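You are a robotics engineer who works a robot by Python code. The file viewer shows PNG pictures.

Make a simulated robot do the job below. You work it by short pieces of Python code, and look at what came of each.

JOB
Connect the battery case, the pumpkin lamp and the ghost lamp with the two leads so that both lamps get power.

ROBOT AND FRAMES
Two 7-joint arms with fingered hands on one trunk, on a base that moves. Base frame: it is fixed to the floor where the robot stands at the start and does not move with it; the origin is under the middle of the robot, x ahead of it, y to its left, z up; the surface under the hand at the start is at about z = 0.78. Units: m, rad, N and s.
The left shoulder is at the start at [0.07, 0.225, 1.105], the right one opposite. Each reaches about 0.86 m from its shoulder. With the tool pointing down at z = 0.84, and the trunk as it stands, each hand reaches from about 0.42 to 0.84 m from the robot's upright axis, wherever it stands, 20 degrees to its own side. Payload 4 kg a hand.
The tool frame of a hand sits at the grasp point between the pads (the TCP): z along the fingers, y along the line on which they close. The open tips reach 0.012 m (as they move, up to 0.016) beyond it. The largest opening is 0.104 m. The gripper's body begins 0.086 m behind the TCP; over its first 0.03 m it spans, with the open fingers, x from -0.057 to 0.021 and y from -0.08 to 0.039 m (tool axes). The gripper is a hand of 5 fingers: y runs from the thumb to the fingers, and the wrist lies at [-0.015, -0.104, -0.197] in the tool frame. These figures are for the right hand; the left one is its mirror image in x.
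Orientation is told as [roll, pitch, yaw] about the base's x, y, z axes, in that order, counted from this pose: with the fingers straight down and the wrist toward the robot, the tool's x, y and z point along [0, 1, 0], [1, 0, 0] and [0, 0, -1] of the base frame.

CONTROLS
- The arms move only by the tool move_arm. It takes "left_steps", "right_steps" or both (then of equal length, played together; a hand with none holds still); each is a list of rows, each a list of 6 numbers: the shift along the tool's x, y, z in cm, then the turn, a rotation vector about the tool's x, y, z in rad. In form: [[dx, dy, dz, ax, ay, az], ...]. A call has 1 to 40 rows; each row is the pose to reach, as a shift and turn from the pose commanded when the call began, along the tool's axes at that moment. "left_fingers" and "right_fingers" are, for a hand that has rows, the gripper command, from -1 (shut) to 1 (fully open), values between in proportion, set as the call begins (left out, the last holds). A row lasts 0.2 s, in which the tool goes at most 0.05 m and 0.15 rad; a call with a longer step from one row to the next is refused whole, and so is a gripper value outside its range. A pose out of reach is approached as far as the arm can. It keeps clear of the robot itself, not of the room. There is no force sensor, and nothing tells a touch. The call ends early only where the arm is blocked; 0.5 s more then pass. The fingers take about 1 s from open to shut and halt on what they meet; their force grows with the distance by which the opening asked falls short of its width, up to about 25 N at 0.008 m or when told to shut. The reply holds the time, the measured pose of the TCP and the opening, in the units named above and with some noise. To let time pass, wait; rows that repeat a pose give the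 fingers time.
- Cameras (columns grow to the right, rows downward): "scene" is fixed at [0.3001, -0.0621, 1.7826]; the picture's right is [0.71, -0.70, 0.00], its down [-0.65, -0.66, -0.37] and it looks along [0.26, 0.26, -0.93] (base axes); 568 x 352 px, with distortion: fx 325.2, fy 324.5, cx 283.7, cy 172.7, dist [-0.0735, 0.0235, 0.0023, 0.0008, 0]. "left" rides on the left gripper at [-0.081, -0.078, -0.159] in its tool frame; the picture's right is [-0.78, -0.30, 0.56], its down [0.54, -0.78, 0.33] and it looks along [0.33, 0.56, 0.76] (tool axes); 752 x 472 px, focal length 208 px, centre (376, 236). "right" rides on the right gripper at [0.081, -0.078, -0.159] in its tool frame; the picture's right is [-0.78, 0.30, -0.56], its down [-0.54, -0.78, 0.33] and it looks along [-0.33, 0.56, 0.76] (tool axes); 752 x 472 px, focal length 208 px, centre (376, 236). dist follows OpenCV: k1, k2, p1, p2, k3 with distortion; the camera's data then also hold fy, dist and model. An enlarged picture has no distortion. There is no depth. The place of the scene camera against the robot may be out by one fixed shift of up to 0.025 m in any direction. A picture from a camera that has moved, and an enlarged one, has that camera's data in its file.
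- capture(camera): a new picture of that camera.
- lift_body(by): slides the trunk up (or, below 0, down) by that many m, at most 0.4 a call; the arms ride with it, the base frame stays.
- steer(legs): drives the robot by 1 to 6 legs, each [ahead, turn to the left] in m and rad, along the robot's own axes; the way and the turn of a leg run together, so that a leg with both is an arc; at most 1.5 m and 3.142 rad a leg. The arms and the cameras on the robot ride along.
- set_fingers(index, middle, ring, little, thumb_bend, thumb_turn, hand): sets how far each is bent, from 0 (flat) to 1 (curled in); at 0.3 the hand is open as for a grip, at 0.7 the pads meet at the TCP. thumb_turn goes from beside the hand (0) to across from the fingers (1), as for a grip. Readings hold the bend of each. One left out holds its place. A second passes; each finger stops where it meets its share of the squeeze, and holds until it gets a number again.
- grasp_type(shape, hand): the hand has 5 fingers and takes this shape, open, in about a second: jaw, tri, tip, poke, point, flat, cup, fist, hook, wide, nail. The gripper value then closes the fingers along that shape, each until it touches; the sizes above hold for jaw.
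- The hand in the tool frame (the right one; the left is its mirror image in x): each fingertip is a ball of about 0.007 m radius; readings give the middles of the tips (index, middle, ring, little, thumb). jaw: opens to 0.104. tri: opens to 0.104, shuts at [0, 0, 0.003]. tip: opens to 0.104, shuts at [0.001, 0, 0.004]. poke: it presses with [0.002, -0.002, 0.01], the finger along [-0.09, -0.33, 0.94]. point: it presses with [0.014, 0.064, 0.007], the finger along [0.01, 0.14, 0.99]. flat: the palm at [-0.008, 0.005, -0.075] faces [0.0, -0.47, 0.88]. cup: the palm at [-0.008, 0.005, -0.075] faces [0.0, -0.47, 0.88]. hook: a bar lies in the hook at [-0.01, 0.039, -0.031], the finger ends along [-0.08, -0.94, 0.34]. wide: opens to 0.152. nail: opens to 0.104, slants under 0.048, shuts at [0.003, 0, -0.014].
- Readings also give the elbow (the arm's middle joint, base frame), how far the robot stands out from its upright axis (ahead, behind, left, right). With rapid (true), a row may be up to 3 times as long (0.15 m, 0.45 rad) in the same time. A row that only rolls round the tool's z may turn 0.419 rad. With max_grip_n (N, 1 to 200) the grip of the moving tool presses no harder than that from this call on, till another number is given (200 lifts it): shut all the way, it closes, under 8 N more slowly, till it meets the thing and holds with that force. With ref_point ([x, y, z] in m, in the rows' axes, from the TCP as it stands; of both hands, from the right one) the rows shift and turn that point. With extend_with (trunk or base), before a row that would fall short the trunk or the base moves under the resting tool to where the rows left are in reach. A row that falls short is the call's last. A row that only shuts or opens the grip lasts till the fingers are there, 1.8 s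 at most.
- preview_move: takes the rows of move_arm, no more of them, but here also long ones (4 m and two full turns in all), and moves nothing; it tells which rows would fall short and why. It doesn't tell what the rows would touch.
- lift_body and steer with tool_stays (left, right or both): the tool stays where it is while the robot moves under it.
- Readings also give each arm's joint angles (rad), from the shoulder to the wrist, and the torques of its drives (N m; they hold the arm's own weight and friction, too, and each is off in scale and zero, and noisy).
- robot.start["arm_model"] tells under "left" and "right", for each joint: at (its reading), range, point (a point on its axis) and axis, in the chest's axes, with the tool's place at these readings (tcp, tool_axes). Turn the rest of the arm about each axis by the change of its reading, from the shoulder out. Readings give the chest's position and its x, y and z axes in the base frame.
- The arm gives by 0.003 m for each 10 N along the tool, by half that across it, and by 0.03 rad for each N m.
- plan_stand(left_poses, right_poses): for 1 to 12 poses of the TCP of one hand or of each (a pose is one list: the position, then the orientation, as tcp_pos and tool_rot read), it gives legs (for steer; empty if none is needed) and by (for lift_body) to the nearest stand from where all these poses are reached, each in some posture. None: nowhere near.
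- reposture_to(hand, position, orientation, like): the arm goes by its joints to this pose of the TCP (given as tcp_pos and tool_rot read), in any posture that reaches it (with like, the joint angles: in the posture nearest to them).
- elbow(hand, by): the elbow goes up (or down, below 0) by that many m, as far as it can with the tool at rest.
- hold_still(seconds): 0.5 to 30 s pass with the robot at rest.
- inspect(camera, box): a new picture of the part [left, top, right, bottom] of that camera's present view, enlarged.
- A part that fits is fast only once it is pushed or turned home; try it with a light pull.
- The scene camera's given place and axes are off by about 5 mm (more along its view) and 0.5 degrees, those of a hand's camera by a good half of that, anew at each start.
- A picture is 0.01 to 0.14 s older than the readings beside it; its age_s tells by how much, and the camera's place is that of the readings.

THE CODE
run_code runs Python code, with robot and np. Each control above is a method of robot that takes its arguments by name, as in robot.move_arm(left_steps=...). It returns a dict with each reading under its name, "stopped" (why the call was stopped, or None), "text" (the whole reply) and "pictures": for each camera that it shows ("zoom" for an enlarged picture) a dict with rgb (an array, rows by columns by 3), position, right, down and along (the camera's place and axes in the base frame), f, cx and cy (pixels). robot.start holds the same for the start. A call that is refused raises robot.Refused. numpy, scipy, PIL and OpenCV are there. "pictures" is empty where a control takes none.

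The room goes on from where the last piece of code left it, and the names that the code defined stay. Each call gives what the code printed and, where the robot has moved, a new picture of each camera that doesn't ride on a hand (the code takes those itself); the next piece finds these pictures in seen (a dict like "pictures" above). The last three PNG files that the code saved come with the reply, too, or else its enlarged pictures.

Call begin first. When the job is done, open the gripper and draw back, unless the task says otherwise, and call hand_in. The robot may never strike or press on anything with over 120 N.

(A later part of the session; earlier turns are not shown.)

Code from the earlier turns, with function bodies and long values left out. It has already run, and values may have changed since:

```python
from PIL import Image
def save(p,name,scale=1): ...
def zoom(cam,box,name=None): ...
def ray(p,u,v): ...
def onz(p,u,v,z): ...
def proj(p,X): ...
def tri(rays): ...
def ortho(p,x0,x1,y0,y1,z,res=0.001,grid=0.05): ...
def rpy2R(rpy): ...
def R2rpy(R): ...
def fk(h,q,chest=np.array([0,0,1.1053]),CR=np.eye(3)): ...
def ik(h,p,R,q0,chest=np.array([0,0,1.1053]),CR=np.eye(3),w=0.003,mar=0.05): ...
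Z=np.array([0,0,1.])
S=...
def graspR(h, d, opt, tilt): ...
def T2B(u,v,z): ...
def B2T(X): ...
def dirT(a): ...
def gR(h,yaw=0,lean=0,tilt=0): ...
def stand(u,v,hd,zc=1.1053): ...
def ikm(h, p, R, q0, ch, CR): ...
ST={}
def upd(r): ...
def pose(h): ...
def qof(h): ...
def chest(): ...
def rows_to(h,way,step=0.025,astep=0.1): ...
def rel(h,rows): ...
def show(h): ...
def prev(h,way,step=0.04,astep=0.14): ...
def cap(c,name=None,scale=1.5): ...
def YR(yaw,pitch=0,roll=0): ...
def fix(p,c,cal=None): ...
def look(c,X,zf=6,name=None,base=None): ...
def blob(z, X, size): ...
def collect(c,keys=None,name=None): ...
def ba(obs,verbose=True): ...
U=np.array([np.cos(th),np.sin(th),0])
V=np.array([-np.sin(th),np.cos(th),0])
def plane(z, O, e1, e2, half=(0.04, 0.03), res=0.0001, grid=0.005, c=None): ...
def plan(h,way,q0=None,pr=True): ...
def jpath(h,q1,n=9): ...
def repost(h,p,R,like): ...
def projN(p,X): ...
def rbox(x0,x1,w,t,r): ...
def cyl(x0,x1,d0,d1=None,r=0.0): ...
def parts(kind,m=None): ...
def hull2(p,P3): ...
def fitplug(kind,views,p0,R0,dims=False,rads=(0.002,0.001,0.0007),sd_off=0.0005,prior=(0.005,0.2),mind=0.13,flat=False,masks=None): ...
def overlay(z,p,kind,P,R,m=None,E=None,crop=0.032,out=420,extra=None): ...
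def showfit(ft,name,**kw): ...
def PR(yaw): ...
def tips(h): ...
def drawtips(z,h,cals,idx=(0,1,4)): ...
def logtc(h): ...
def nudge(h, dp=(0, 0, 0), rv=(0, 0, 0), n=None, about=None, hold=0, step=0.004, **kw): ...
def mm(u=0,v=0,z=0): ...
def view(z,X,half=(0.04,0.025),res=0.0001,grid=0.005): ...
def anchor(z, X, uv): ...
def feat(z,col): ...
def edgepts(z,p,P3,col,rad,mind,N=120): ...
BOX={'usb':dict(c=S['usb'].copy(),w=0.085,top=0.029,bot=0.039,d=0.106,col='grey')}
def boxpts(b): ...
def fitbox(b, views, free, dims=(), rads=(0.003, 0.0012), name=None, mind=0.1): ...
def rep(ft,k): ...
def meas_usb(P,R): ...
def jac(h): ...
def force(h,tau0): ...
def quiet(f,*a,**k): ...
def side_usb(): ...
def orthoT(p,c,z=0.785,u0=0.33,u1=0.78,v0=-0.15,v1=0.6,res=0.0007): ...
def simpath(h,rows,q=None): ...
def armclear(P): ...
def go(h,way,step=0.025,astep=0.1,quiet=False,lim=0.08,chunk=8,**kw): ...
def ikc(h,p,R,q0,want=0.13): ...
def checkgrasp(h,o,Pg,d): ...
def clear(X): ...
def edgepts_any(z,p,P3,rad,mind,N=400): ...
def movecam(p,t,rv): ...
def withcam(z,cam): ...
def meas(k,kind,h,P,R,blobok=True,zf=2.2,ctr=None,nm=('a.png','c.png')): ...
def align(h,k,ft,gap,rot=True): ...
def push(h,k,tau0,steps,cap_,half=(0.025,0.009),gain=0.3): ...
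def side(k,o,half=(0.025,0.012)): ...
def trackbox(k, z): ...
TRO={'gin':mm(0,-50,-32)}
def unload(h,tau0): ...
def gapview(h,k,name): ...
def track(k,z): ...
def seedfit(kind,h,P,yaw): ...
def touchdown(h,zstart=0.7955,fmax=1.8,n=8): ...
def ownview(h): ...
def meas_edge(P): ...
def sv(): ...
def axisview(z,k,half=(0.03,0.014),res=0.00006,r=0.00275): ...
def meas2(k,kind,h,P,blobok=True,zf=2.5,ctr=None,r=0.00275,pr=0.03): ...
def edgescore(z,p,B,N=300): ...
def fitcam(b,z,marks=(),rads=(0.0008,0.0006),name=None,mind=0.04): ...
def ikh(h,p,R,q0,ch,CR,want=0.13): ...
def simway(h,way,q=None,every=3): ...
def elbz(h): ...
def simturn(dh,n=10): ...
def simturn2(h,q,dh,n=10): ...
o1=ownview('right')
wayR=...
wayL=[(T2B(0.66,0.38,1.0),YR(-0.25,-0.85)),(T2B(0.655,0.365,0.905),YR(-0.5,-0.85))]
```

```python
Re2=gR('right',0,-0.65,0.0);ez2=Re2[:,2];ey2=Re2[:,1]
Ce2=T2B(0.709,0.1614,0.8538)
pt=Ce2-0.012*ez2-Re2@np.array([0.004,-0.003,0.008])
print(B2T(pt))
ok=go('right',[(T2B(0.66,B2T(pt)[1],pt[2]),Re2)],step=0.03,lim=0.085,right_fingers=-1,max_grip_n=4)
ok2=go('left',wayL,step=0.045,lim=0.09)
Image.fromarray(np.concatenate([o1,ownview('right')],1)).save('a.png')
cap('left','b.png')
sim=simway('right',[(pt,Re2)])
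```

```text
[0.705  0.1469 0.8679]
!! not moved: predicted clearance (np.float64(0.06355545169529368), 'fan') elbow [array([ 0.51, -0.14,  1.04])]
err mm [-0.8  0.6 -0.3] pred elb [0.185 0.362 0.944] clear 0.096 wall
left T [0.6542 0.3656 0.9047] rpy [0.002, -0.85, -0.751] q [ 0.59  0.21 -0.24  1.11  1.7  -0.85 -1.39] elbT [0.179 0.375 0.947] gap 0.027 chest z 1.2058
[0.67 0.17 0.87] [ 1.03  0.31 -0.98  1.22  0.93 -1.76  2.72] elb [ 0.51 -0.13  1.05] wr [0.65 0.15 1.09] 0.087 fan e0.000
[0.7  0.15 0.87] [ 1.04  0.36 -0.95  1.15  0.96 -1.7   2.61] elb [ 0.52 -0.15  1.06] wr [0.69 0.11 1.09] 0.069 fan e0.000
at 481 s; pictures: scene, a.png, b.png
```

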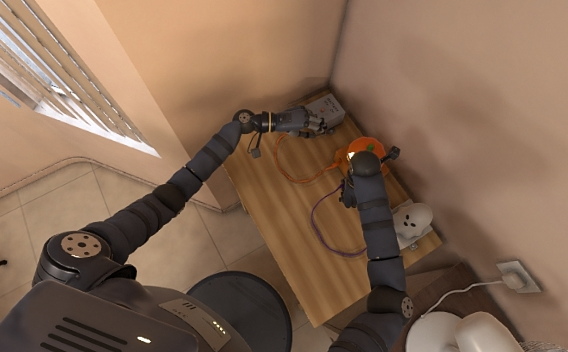

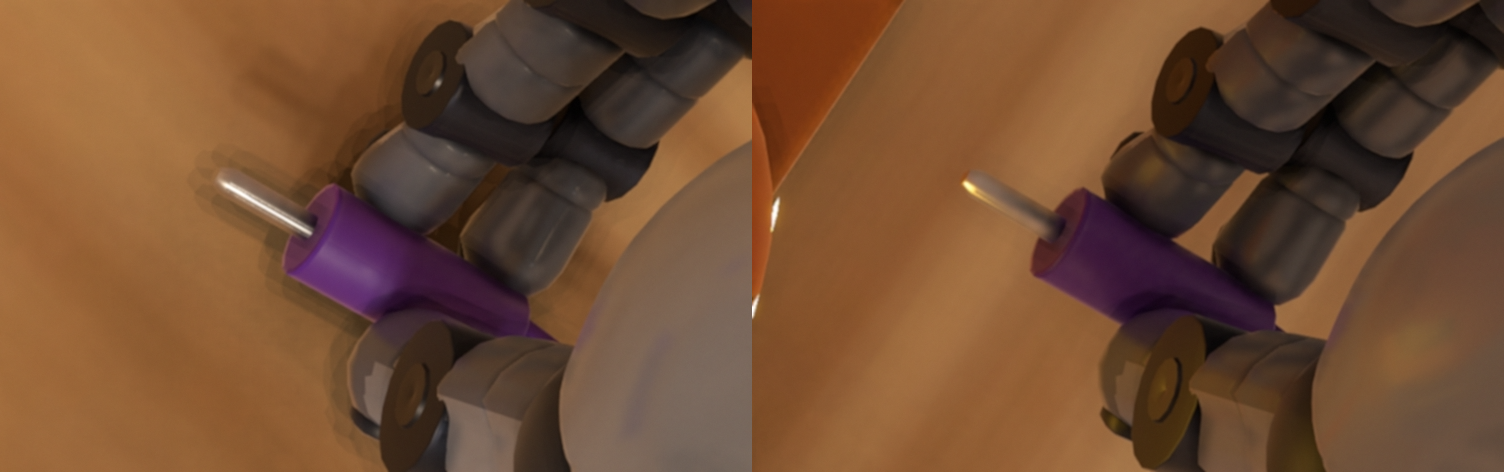

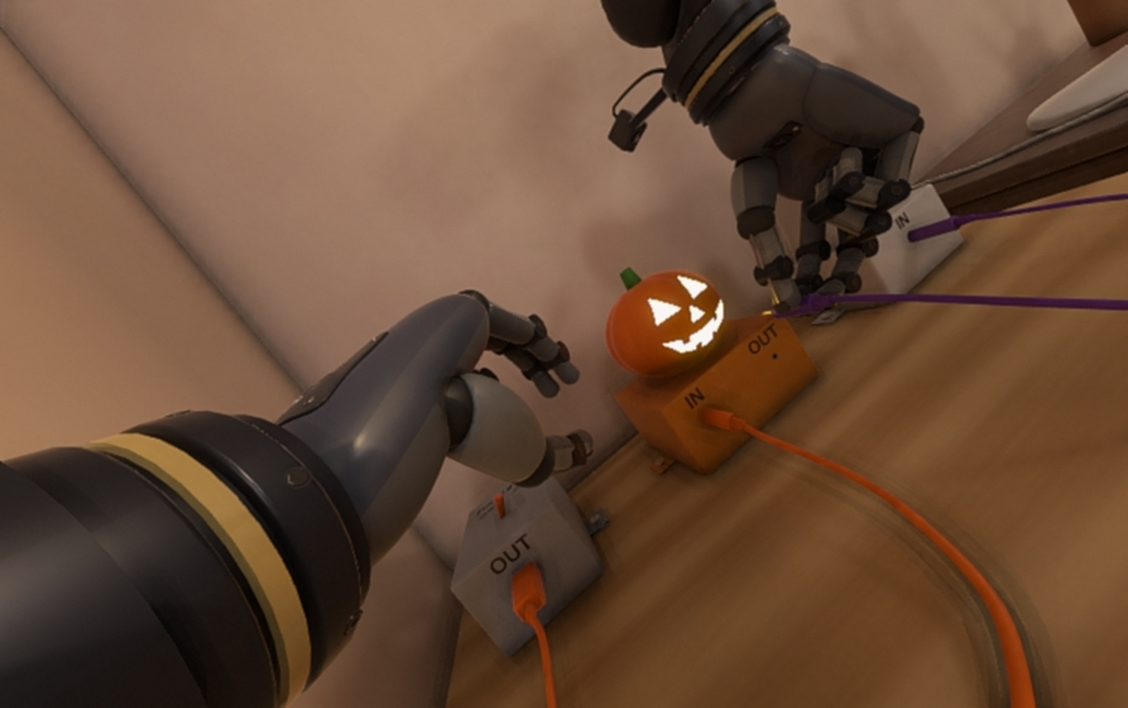

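```python
def meas_edge2(P):
    zo=look('left',(S['pout']+P)/2+0.005*Z,5);zo=anchor(zo,S['pout'],blob(zo,S['pout'],0.004)[1])
    zw=look('right',Ce2+0.02*U+0.01*V,2.2);cam=fitcam(BOX['pout'],zw,name='a.png');zh=withcam(look('right',P,6),cam)
    f=fitplug('jack',[zh,zo],P,PR(0),rads=(0.005,0.003,0.0015,0.0008),sd_off=0.0003,mind=0.09);showfit(f,'c.png',out=560)
    C=f['P']-0.015*f['R'][:,0];p,R=pose('right');print('centre - contact place: along z %.1f, along y %.1f, u %.1f'%((C-Ce2)@ez2*1e3,(C-Ce2)@ey2*1e3,(C-Ce2)@U*1e3),'in tool',R.T@(C-p));return f,C
p,R=pose('right')
f,C=meas_edge2(p+R@np.array([0.019,-0.003,0.008]))
print(np.array(ST['right_fingertips']))
```

```text
left anchor shift mm [-0.254   0.0037]
right coarse [50.2  0.   0.5] cam shift mm [-0.1  0.2  1.1] turn [ 0.0009 -0.0002  0.0005] 105
front T [0.6632 0.1957 0.8632] yaw 0.006 pitch(up) -0.019 roll -0.000 off [-0.1  -0.01 -0.07 -0.06] {'L': 0.03, 'w': 0.012, 'l': 0.013, 'tw': 0.0035}
centre - contact place: along z 13.0, along y -33.1, u -60.8 in tool [ 0.0009 -0.0049  0.0056]
[[ 0.0083  0.0079  0.0057]
 [-0.0095  0.0073  0.0049]
 [-0.0246 -0.0043 -0.0651]
 [-0.0376 -0.0052 -0.0705]
 [-0.0001 -0.0141  0.0032]]
at 481 s; pictures: a.png, c.png
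```

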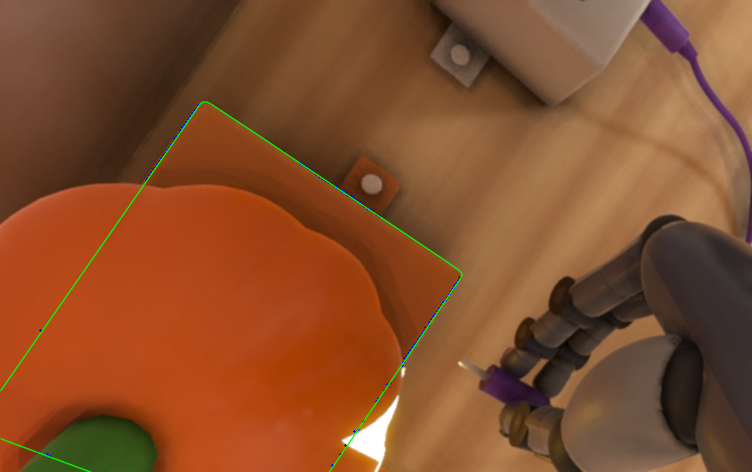

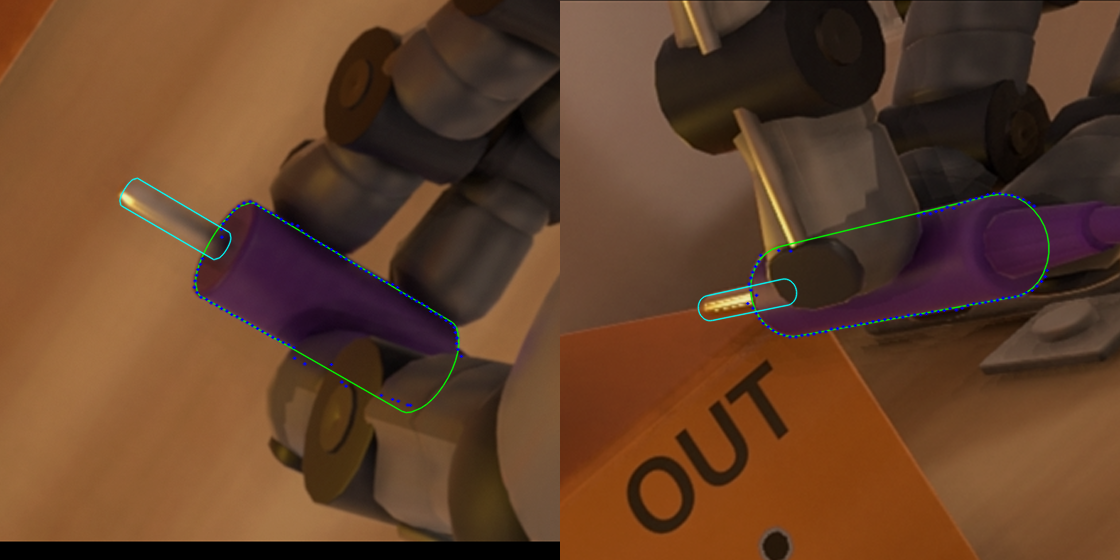

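```python
nudge('right',(0,0,0),right_fingers=-1,max_grip_n=4)
upd(robot.elbow(hand='right',by=-0.05));show('right')
pt=Ce2-0.010*ez2-Re2@np.array([0.0015,-0.0045,0.0065])
way=[(T2B(0.675,0.156,0.87),Re2),(pt,Re2)]
sim=simway('right',way,every=1)
ok=go('right',way,step=0.02,lim=0.088)
Image.fromarray(np.concatenate([o1,ownview('right')],1)).save('a.png')
cap('left','b.png')
```

```text
right T [0.6472 0.1886 0.8651] rpy [-0.005, 0.6, -1.82] q [ 0.86  0.12 -0.65  1.25  0.56 -1.94  2.6 ] elbT [ 0.47  -0.089  1.003] gap 0.0039 chest z 1.2055
[0.66 0.17 0.87] [ 0.85  0.17 -0.62  1.26  0.58 -1.92  2.56] elb [ 0.48 -0.1   1.  ] wr [0.65 0.14 1.09] 0.132 fan e0.000
[0.68 0.16 0.87] [ 0.85  0.21 -0.59  1.27  0.6  -1.91  2.53] elb [ 0.48 -0.12  1.  ] wr [0.66 0.12 1.09] 0.119 fan e0.000
[0.69 0.15 0.87] [ 0.87  0.21 -0.59  1.2   0.6  -1.87  2.49] elb [ 0.48 -0.12  1.01] wr [0.68 0.12 1.09] 0.116 fan e0.000
[0.71 0.15 0.86] [ 0.9   0.21 -0.59  1.13  0.6  -1.84  2.45] elb [ 0.49 -0.11  1.02] wr [0.69 0.11 1.08] 0.114 fan e0.000
[0.71 0.15 0.86] [ 0.9   0.21 -0.59  1.13  0.6  -1.84  2.45] elb [ 0.49 -0.11  1.02] wr [0.69 0.11 1.08] 0.114 fan e0.000
err mm [ 1.5 -0.8  1.7] pred elb [ 0.49  -0.114  1.018] clear 0.114 fan
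right T [0.709  0.147  0.8659] rpy [0.002, 0.645, -1.824] q [ 0.93  0.25 -0.67  1.13  0.69 -1.81  2.49] elbT [ 0.497 -0.124  1.028] gap 0.0048 chest z 1.2059
at 484 s; pictures: scene, a.png, b.png
```

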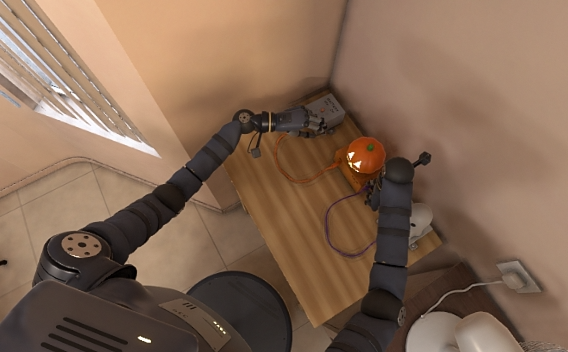

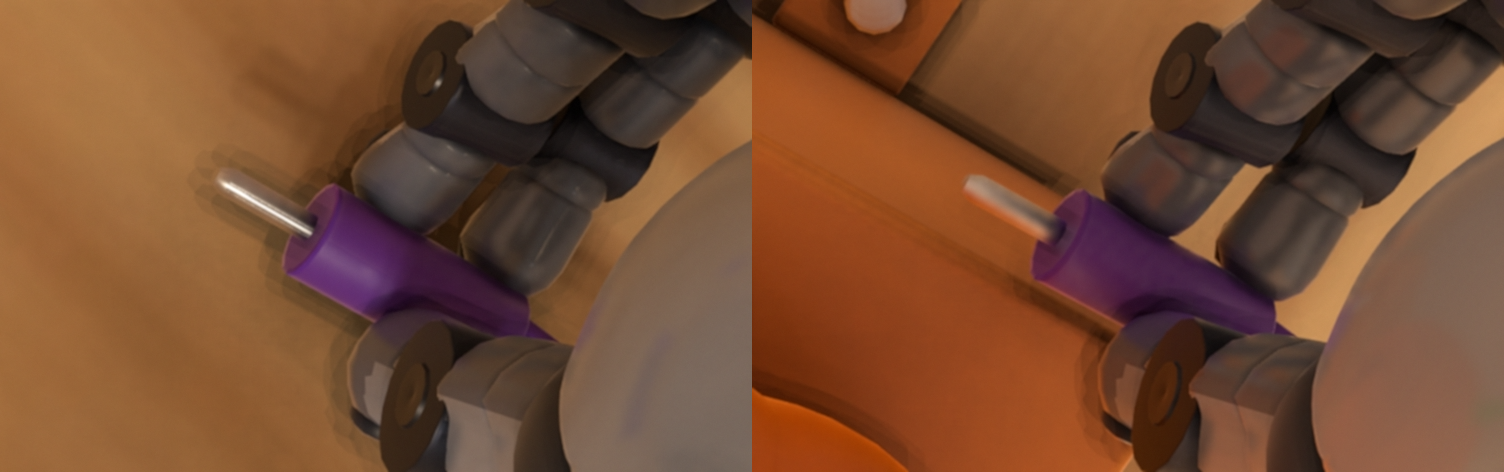

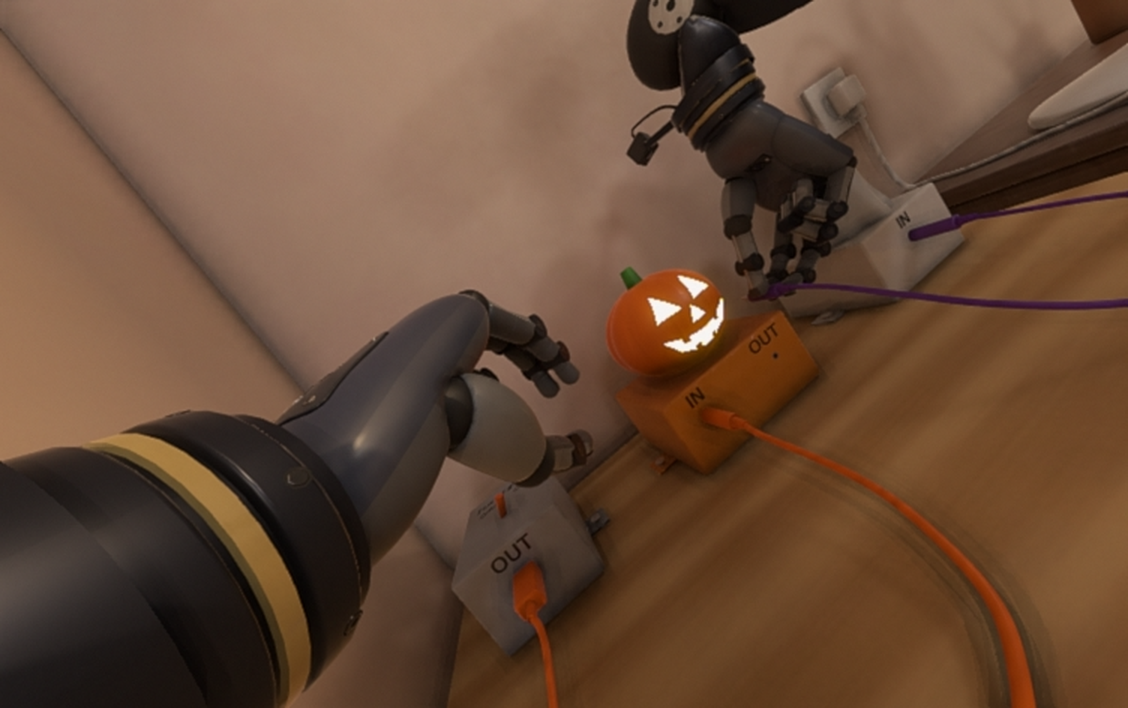

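```python
p,R=pose('right')
f,C=meas_edge2(p+R@np.array([0.017,-0.0045,0.0065]))
cap('right','b.png')
```

```text
left anchor shift mm [0.4177 1.1019]
right coarse [50.4  0.5  0.5] cam shift mm [0.6 0.1 1. ] turn [ 0.0006 -0.0002 -0.0014] 192
front T [0.7248 0.1537 0.8634] yaw 0.010 pitch(up) 0.057 roll -0.000 off [-0.06  0.02  0.06  0.  ] {'L': 0.03, 'w': 0.012, 'l': 0.013, 'tw': 0.0035}
centre - contact place: along z -11.7, along y 1.0, u 0.8 in tool [ 0.0009 -0.0032  0.0067]
at 484 s; pictures: a.png, c.png, b.png
```

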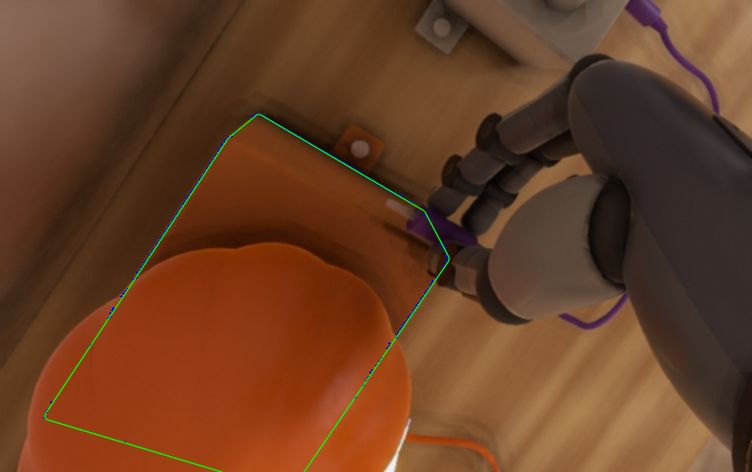

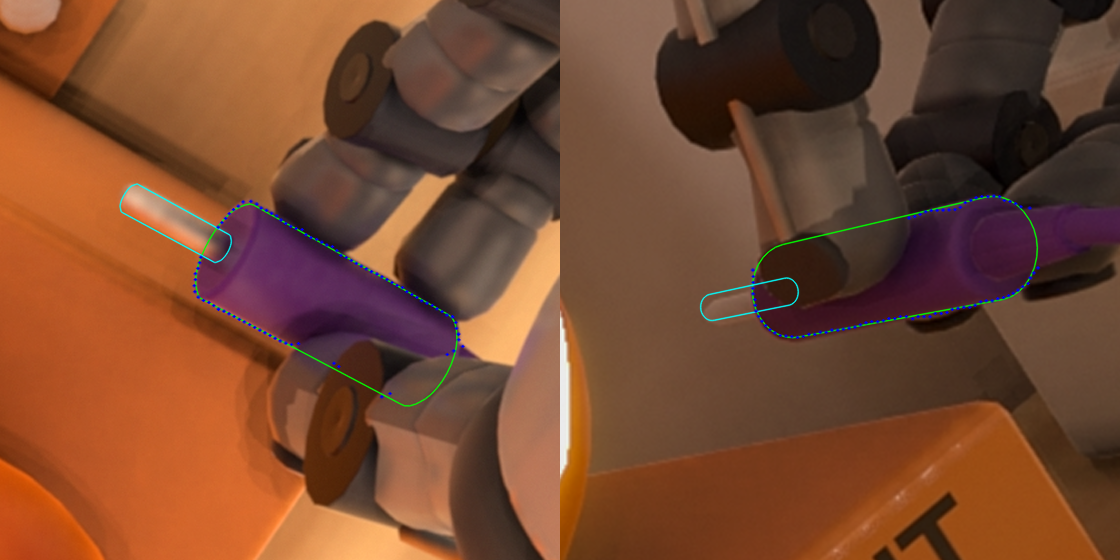

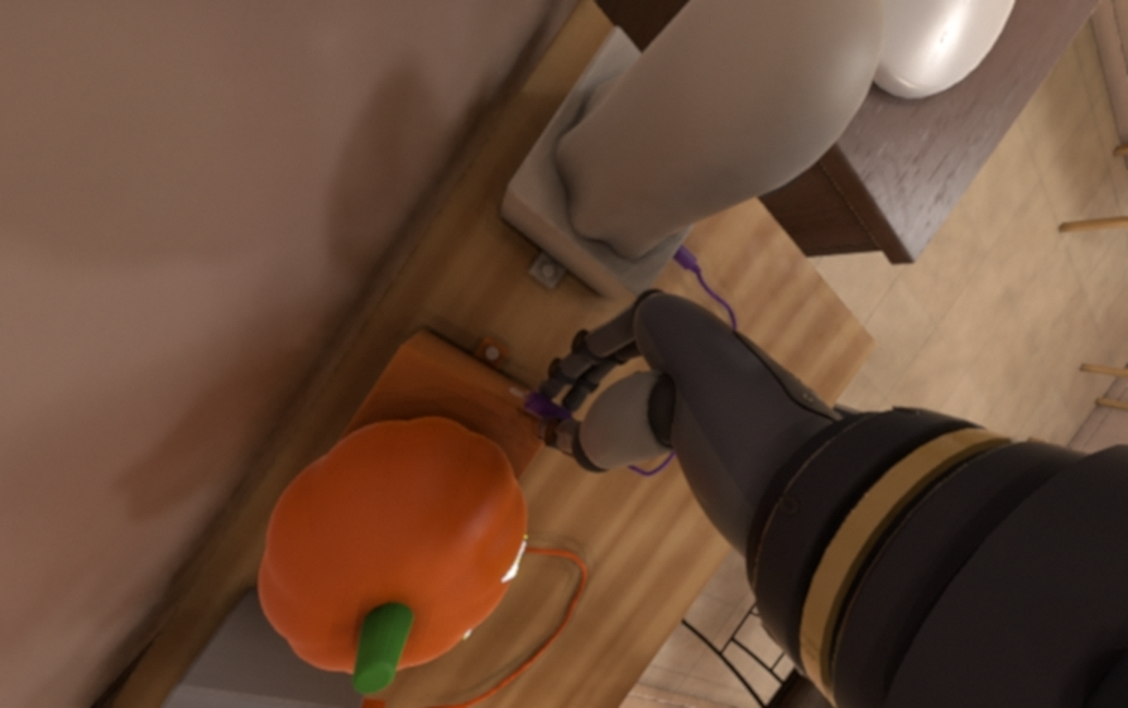

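```python
def sv2():
    z=look('left',Ce2,6);return view(z,Ce2,(0.03,0.018),0.0001)
nudge('right',0.008*ez2-0.001*ey2,step=0.003,hold=1)
nudge('right',0.001*ez2,hold=1)
t0=np.array(ST['right_joint torques']);oo=[ownview('right')];ss=[sv2()]
for i in range(5):
    nudge('right',0.0012*ez2,hold=1);Fq=force('right',t0);print(Fq,'along ez %.1f'%(Fq@B2T(ez2)))
    if Fq@B2T(ez2)>2.0: break
oo.append(ownview('right'));ss.append(sv2())
f,C=meas_edge2(Ce2+0.015*U)
Image.fromarray(np.concatenate(oo,1)).save('a.png');Image.fromarray(np.concatenate(ss,1)).save('b.png')
```

```text
[ 0.3 -0.   0.7] along ez -0.6
[-0.1  0.8 -0.2] along ez 0.6
[-1.1  0.6 -1.6] along ez 1.6
[ 0.1  1.6 -2.9] along ez 3.3
left anchor shift mm [-0.0136  0.9431]
right coarse [49.5  0.   0.5] cam shift mm [ 0.3 -0.   1.4] turn [ 0.0009  0.0004 -0.0008] 164
front T [0.724  0.162  0.8557] yaw 0.018 pitch(up) 0.043 roll 0.000 off [-0.18  0.06  0.18 -0.04] {'L': 0.03, 'w': 0.012, 'l': 0.013, 'tw': 0.0035}
centre - contact place: along z -0.7, along y -1.0, u 0.0 in tool [ 0.0016 -0.0034  0.0058]
at 488 s; pictures: scene, c.png, a.png, b.png
```

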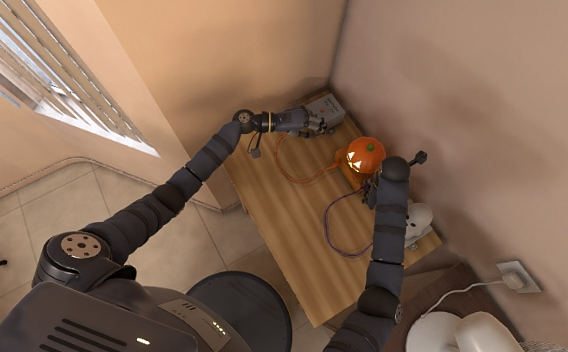

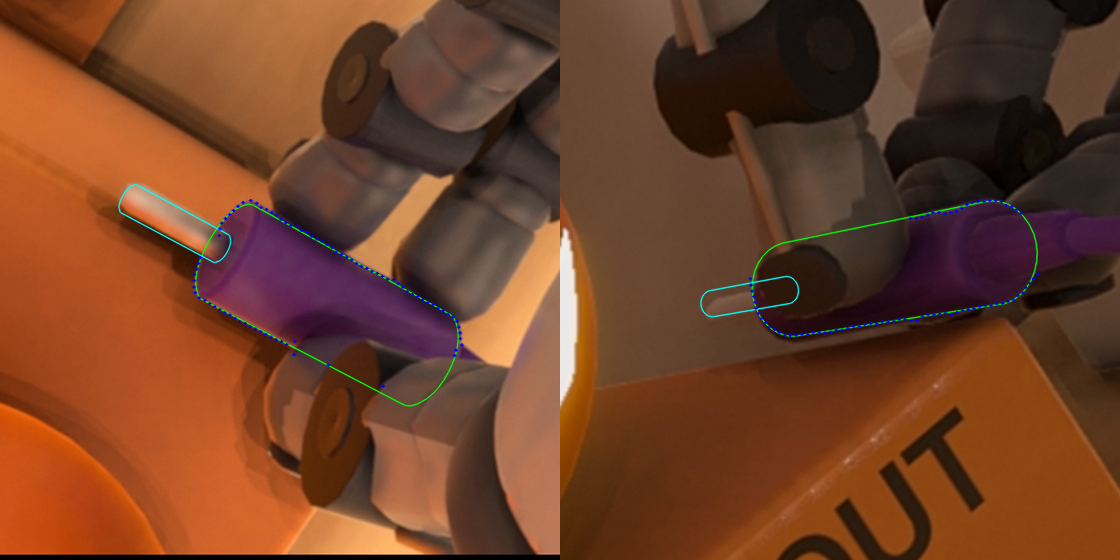

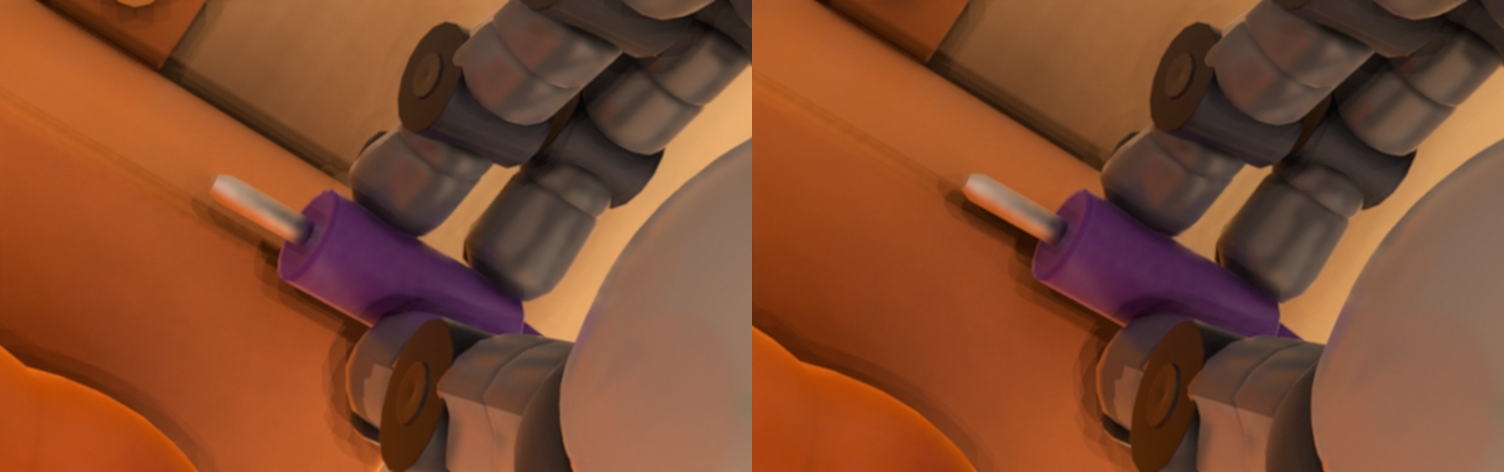

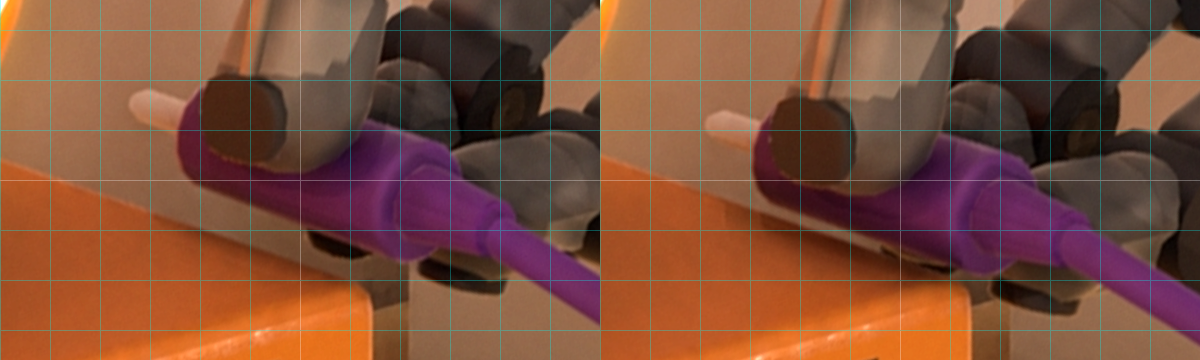

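```python
nudge('right',0.0005*ey2,hold=3,right_fingers=-1,max_grip_n=2);print(force('right',t0),ST['right_finger_gap'])
oo=[oo[0]];ss=[ss[0]]
for i in range(3):
    nudge('right',0.0012*ez2,hold=2);Fq=force('right',t0);print(Fq,'along ez %.1f'%(Fq@B2T(ez2)),ST['right_finger_gap'])
    oo.append(ownview('right'));ss.append(sv2())
    if Fq@B2T(ez2)>8: break
f,C=meas_edge2(Ce2+0.015*U)
while len(oo)<4: oo.append(oo[-1]);ss.append(ss[-1])
g4=lambda a:np.concatenate([np.concatenate(a[:2],1),np.concatenate(a[2:],1)],0)
Image.fromarray(g4(oo)).save('a.png');Image.fromarray(g4(ss)).save('b.png')
```

```text
[-0.2  1.1 -3.2] 0.0049
[-0.5  2.2 -5. ] along ez 5.3 0.0048
[ 0.1  3.4 -5. ] along ez 6.0 0.0048
[ 0.7  4.3 -6.6] along ez 7.9 0.0048
left anchor shift mm [-0.1568  1.0316]
right coarse [49.6  0.5  1. ] cam shift mm [0.8 0.5 0.6] turn [ 0.0017 -0.0007 -0.0011] 174
front T [0.7237 0.1614 0.8531] yaw 0.034 pitch(up) -0.025 roll 0.001 off [ 0.04 -0.03  0.02  0.08] {'L': 0.03, 'w': 0.012, 'l': 0.013, 'tw': 0.0035}
centre - contact place: along z -0.0, along y 0.6, u -0.3 in tool [ 0.0016 -0.0041  0.0037]
at 492 s; pictures: scene, c.png, a.png, b.png
```

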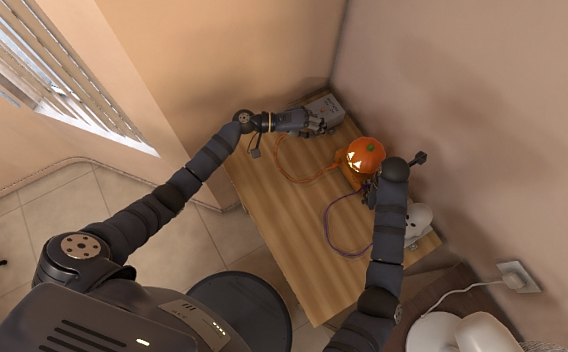

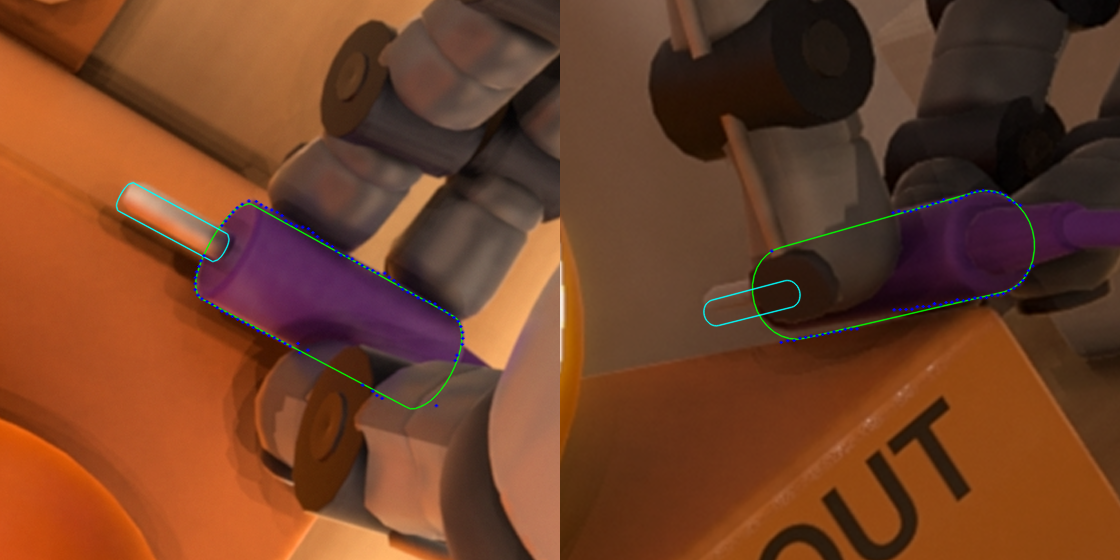

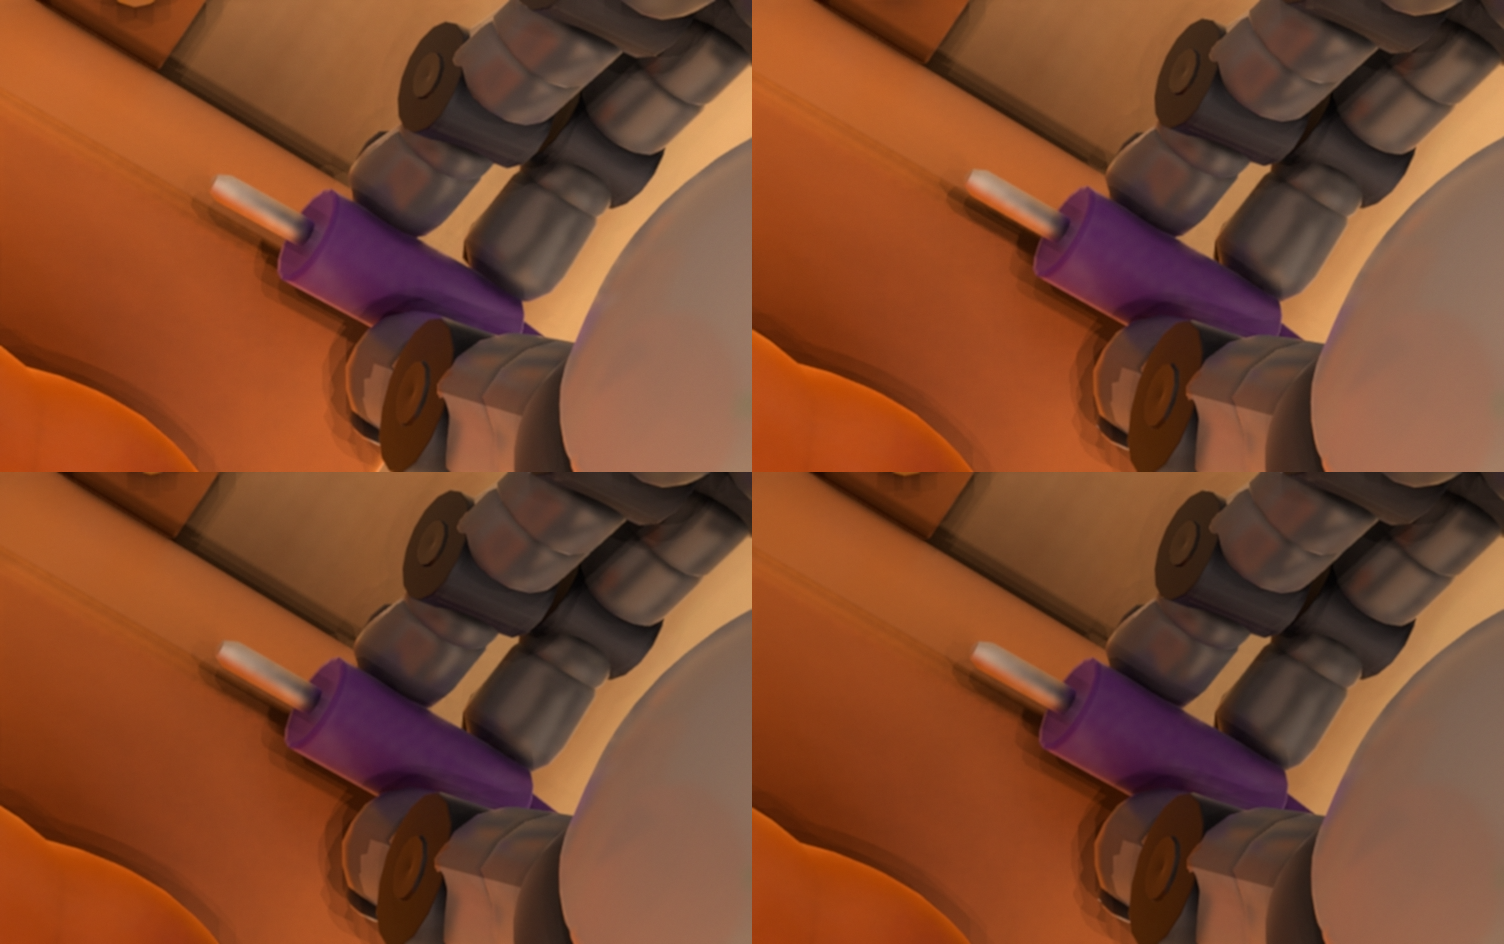

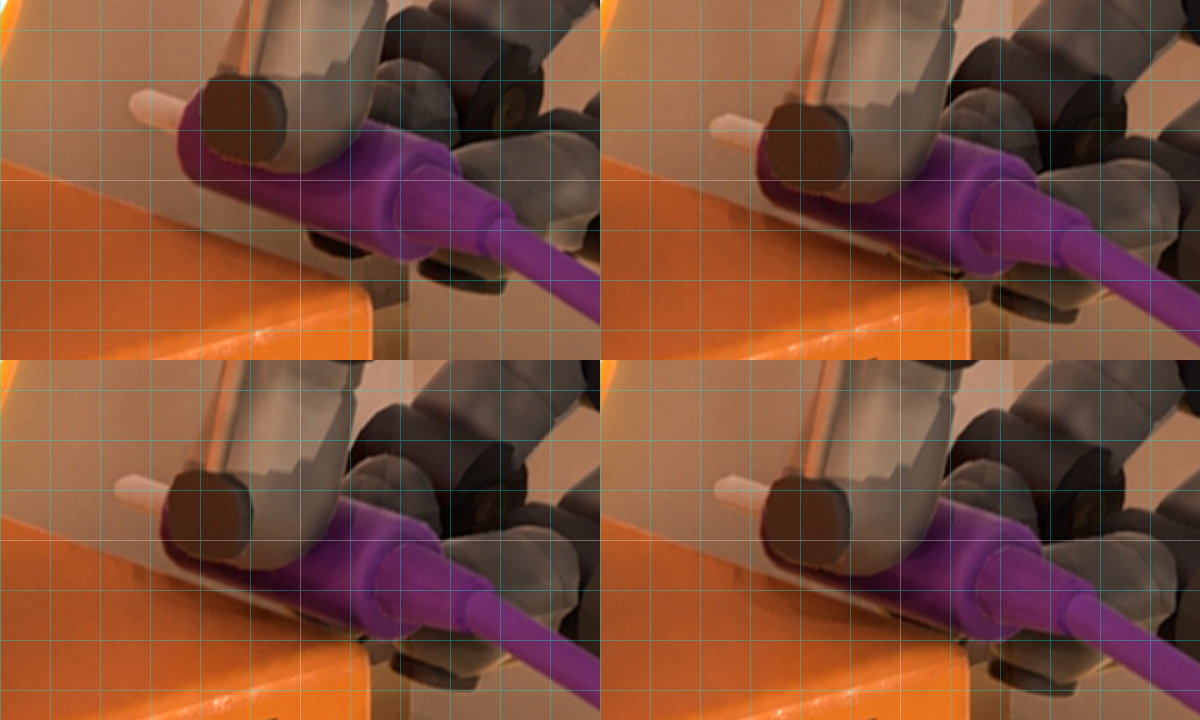

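```python
nudge('right',0.0005*ez2,hold=6);print(force('right',t0))
oo=[ownview('right')]
nudge('right',(0,0,0),hold=4,right_fingers=-1,max_grip_n=8);print(force('right',t0),ST['right_finger_gap'])
oo.append(ownview('right'))
nudge('right',-ez2*0.005,hold=1,step=0.002);print(force('right',t0))
nudge('right',(0,0,0),hold=4,right_fingers=-1,max_grip_n=16);print(force('right',t0),ST['right_finger_gap'])
oo.append(ownview('right'))
nudge('right',-ez2*0.011,hold=1,step=0.003);print(force('right',t0))
oo.append(ownview('right'))
Image.fromarray(g4(oo)).save('a.png');Image.fromarray(sv2()).save('b.png');show('right')
Rp2=gR('right',0,-0.5,0.0)
way=[(T2B(0.665,0.165,0.864),Re2),(T2B(0.645,0.187,0.835),Rp2),(T2B(0.648,0.188,0.824),Rp2)]
sim=simway('right',way,every=1)
```

```text
[-0.1  3.7 -2.5]
[-0.6  3.1 -1.7] 0.0036
[-0.6 -0.4  0.4]
[-0.2 -0.5  0.8] 0.0054
[-0.6 -0.6 -0.1]
right T [0.7079 0.1492 0.8629] rpy [0.004, 0.643, -1.824] q [ 0.93  0.24 -0.67  1.13  0.68 -1.81  2.49] elbT [ 0.498 -0.118  1.026] gap 0.0054 chest z 1.2049
[0.69 0.16 0.86] [ 0.89  0.24 -0.67  1.21  0.68 -1.84  2.55] elb [ 0.49 -0.12  1.01] wr [0.67 0.12 1.08] 0.108 fan e0.000
[0.66 0.16 0.86] [ 0.86  0.23 -0.68  1.29  0.67 -1.87  2.6 ] elb [ 0.48 -0.12  1.01] wr [0.65 0.13 1.08] 0.113 fan e0.000
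[0.66 0.18 0.85] [ 0.88  0.18 -0.73  1.22  0.63 -1.89  2.62] elb [ 0.48 -0.1   1.01] wr [0.64 0.16 1.07] 0.128 fan e0.000
[0.64 0.19 0.84] [ 0.9   0.12 -0.78  1.14  0.59 -1.9   2.64] elb [ 0.48 -0.08  1.01] wr [0.63 0.18 1.06] 0.147 fan e0.000
[0.65 0.19 0.82] [ 0.9   0.11 -0.79  1.1   0.59 -1.87  2.63] elb [ 0.48 -0.08  1.01] wr [0.63 0.19 1.05] 0.149 fan e0.000
[0.65 0.19 0.82] [ 0.9   0.11 -0.79  1.1   0.59 -1.87  2.63] elb [ 0.48 -0.08  1.01] wr [0.63 0.19 1.05] 0.149 fan e0.000
at 497 s; pictures: scene, a.png, b.png
```

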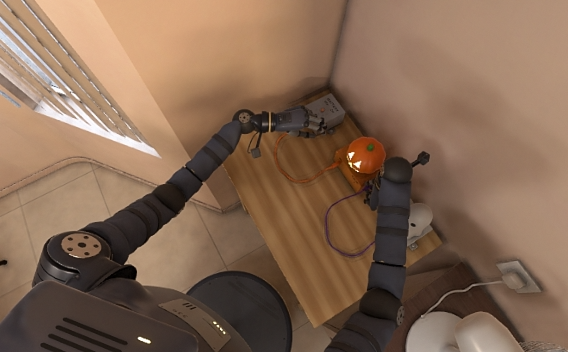

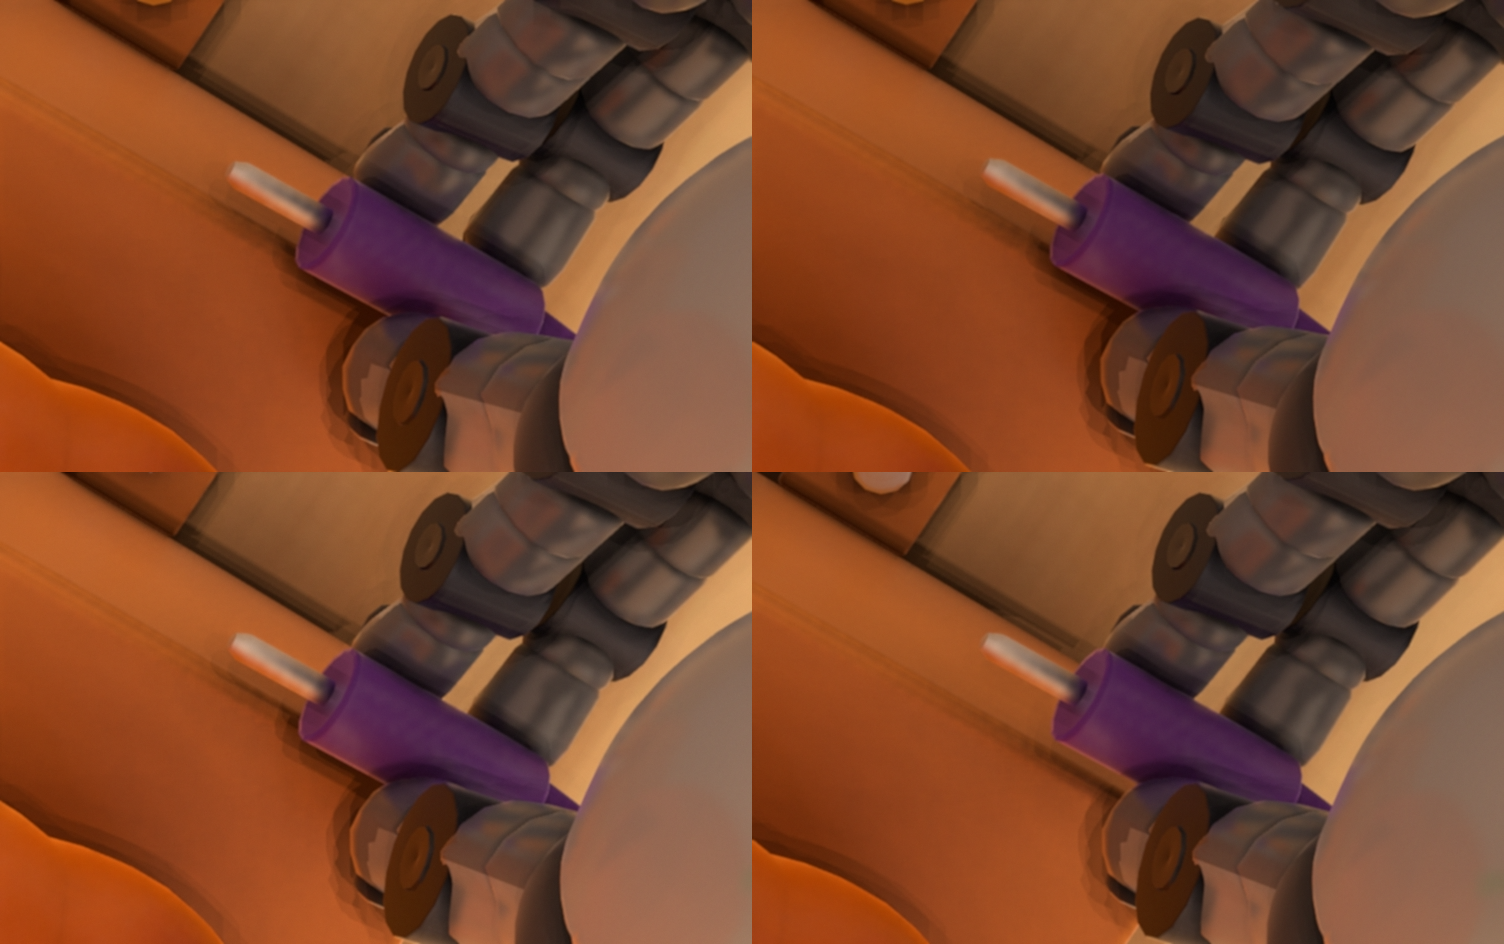

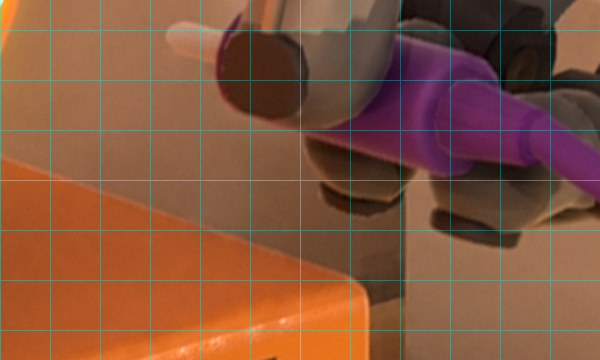

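```python
way=[(T2B(0.652,0.168,0.864),Re2),(T2B(0.645,0.187,0.835),Rp2),(T2B(0.648,0.188,0.822),Rp2)]
ok=go('right',way,step=0.015,lim=0.09)
TRO['pout']=mm(0,0,17)
p,R=pose('right')
kw2=dict(zf=2.5,ctr=S['pout']+0.01*U-0.02*V,r=0.00175)
ft=meas2('pout','jack','right',p+R@np.array([0.0166,-0.003,0.002]),blobok=True,**kw2)
```

```text
err mm [-0.5  0.4  0.6] pred elb [ 0.475 -0.08   1.01 ] clear 0.106 fan
right T [0.6475 0.1884 0.8226] rpy [-0.006, 0.507, -1.824] q [ 0.92  0.14 -0.85  1.1   0.66 -1.84  2.66] elbT [ 0.48  -0.087  1.015] gap 0.0047 chest z 1.2045
left anchor shift mm [-0.2886  0.8205]
right coarse [50.8 -0.5  1.5] cam shift mm [-0.4  0.7  0.2] turn [0.0011 0.0006 0.0021] 105
front T [0.6636 0.1924 0.8244] yaw 0.040 pitch(up) 0.004 roll 0.000 off [ 0.18 -0.07 -0.13  0.12] {'L': 0.03, 'w': 0.012, 'l': 0.013, 'tw': 0.0035}
tip - socket mm [-16.05  -1.1    3.54]
at 499 s; pictures: scene, a.png, c.png, b.png
```

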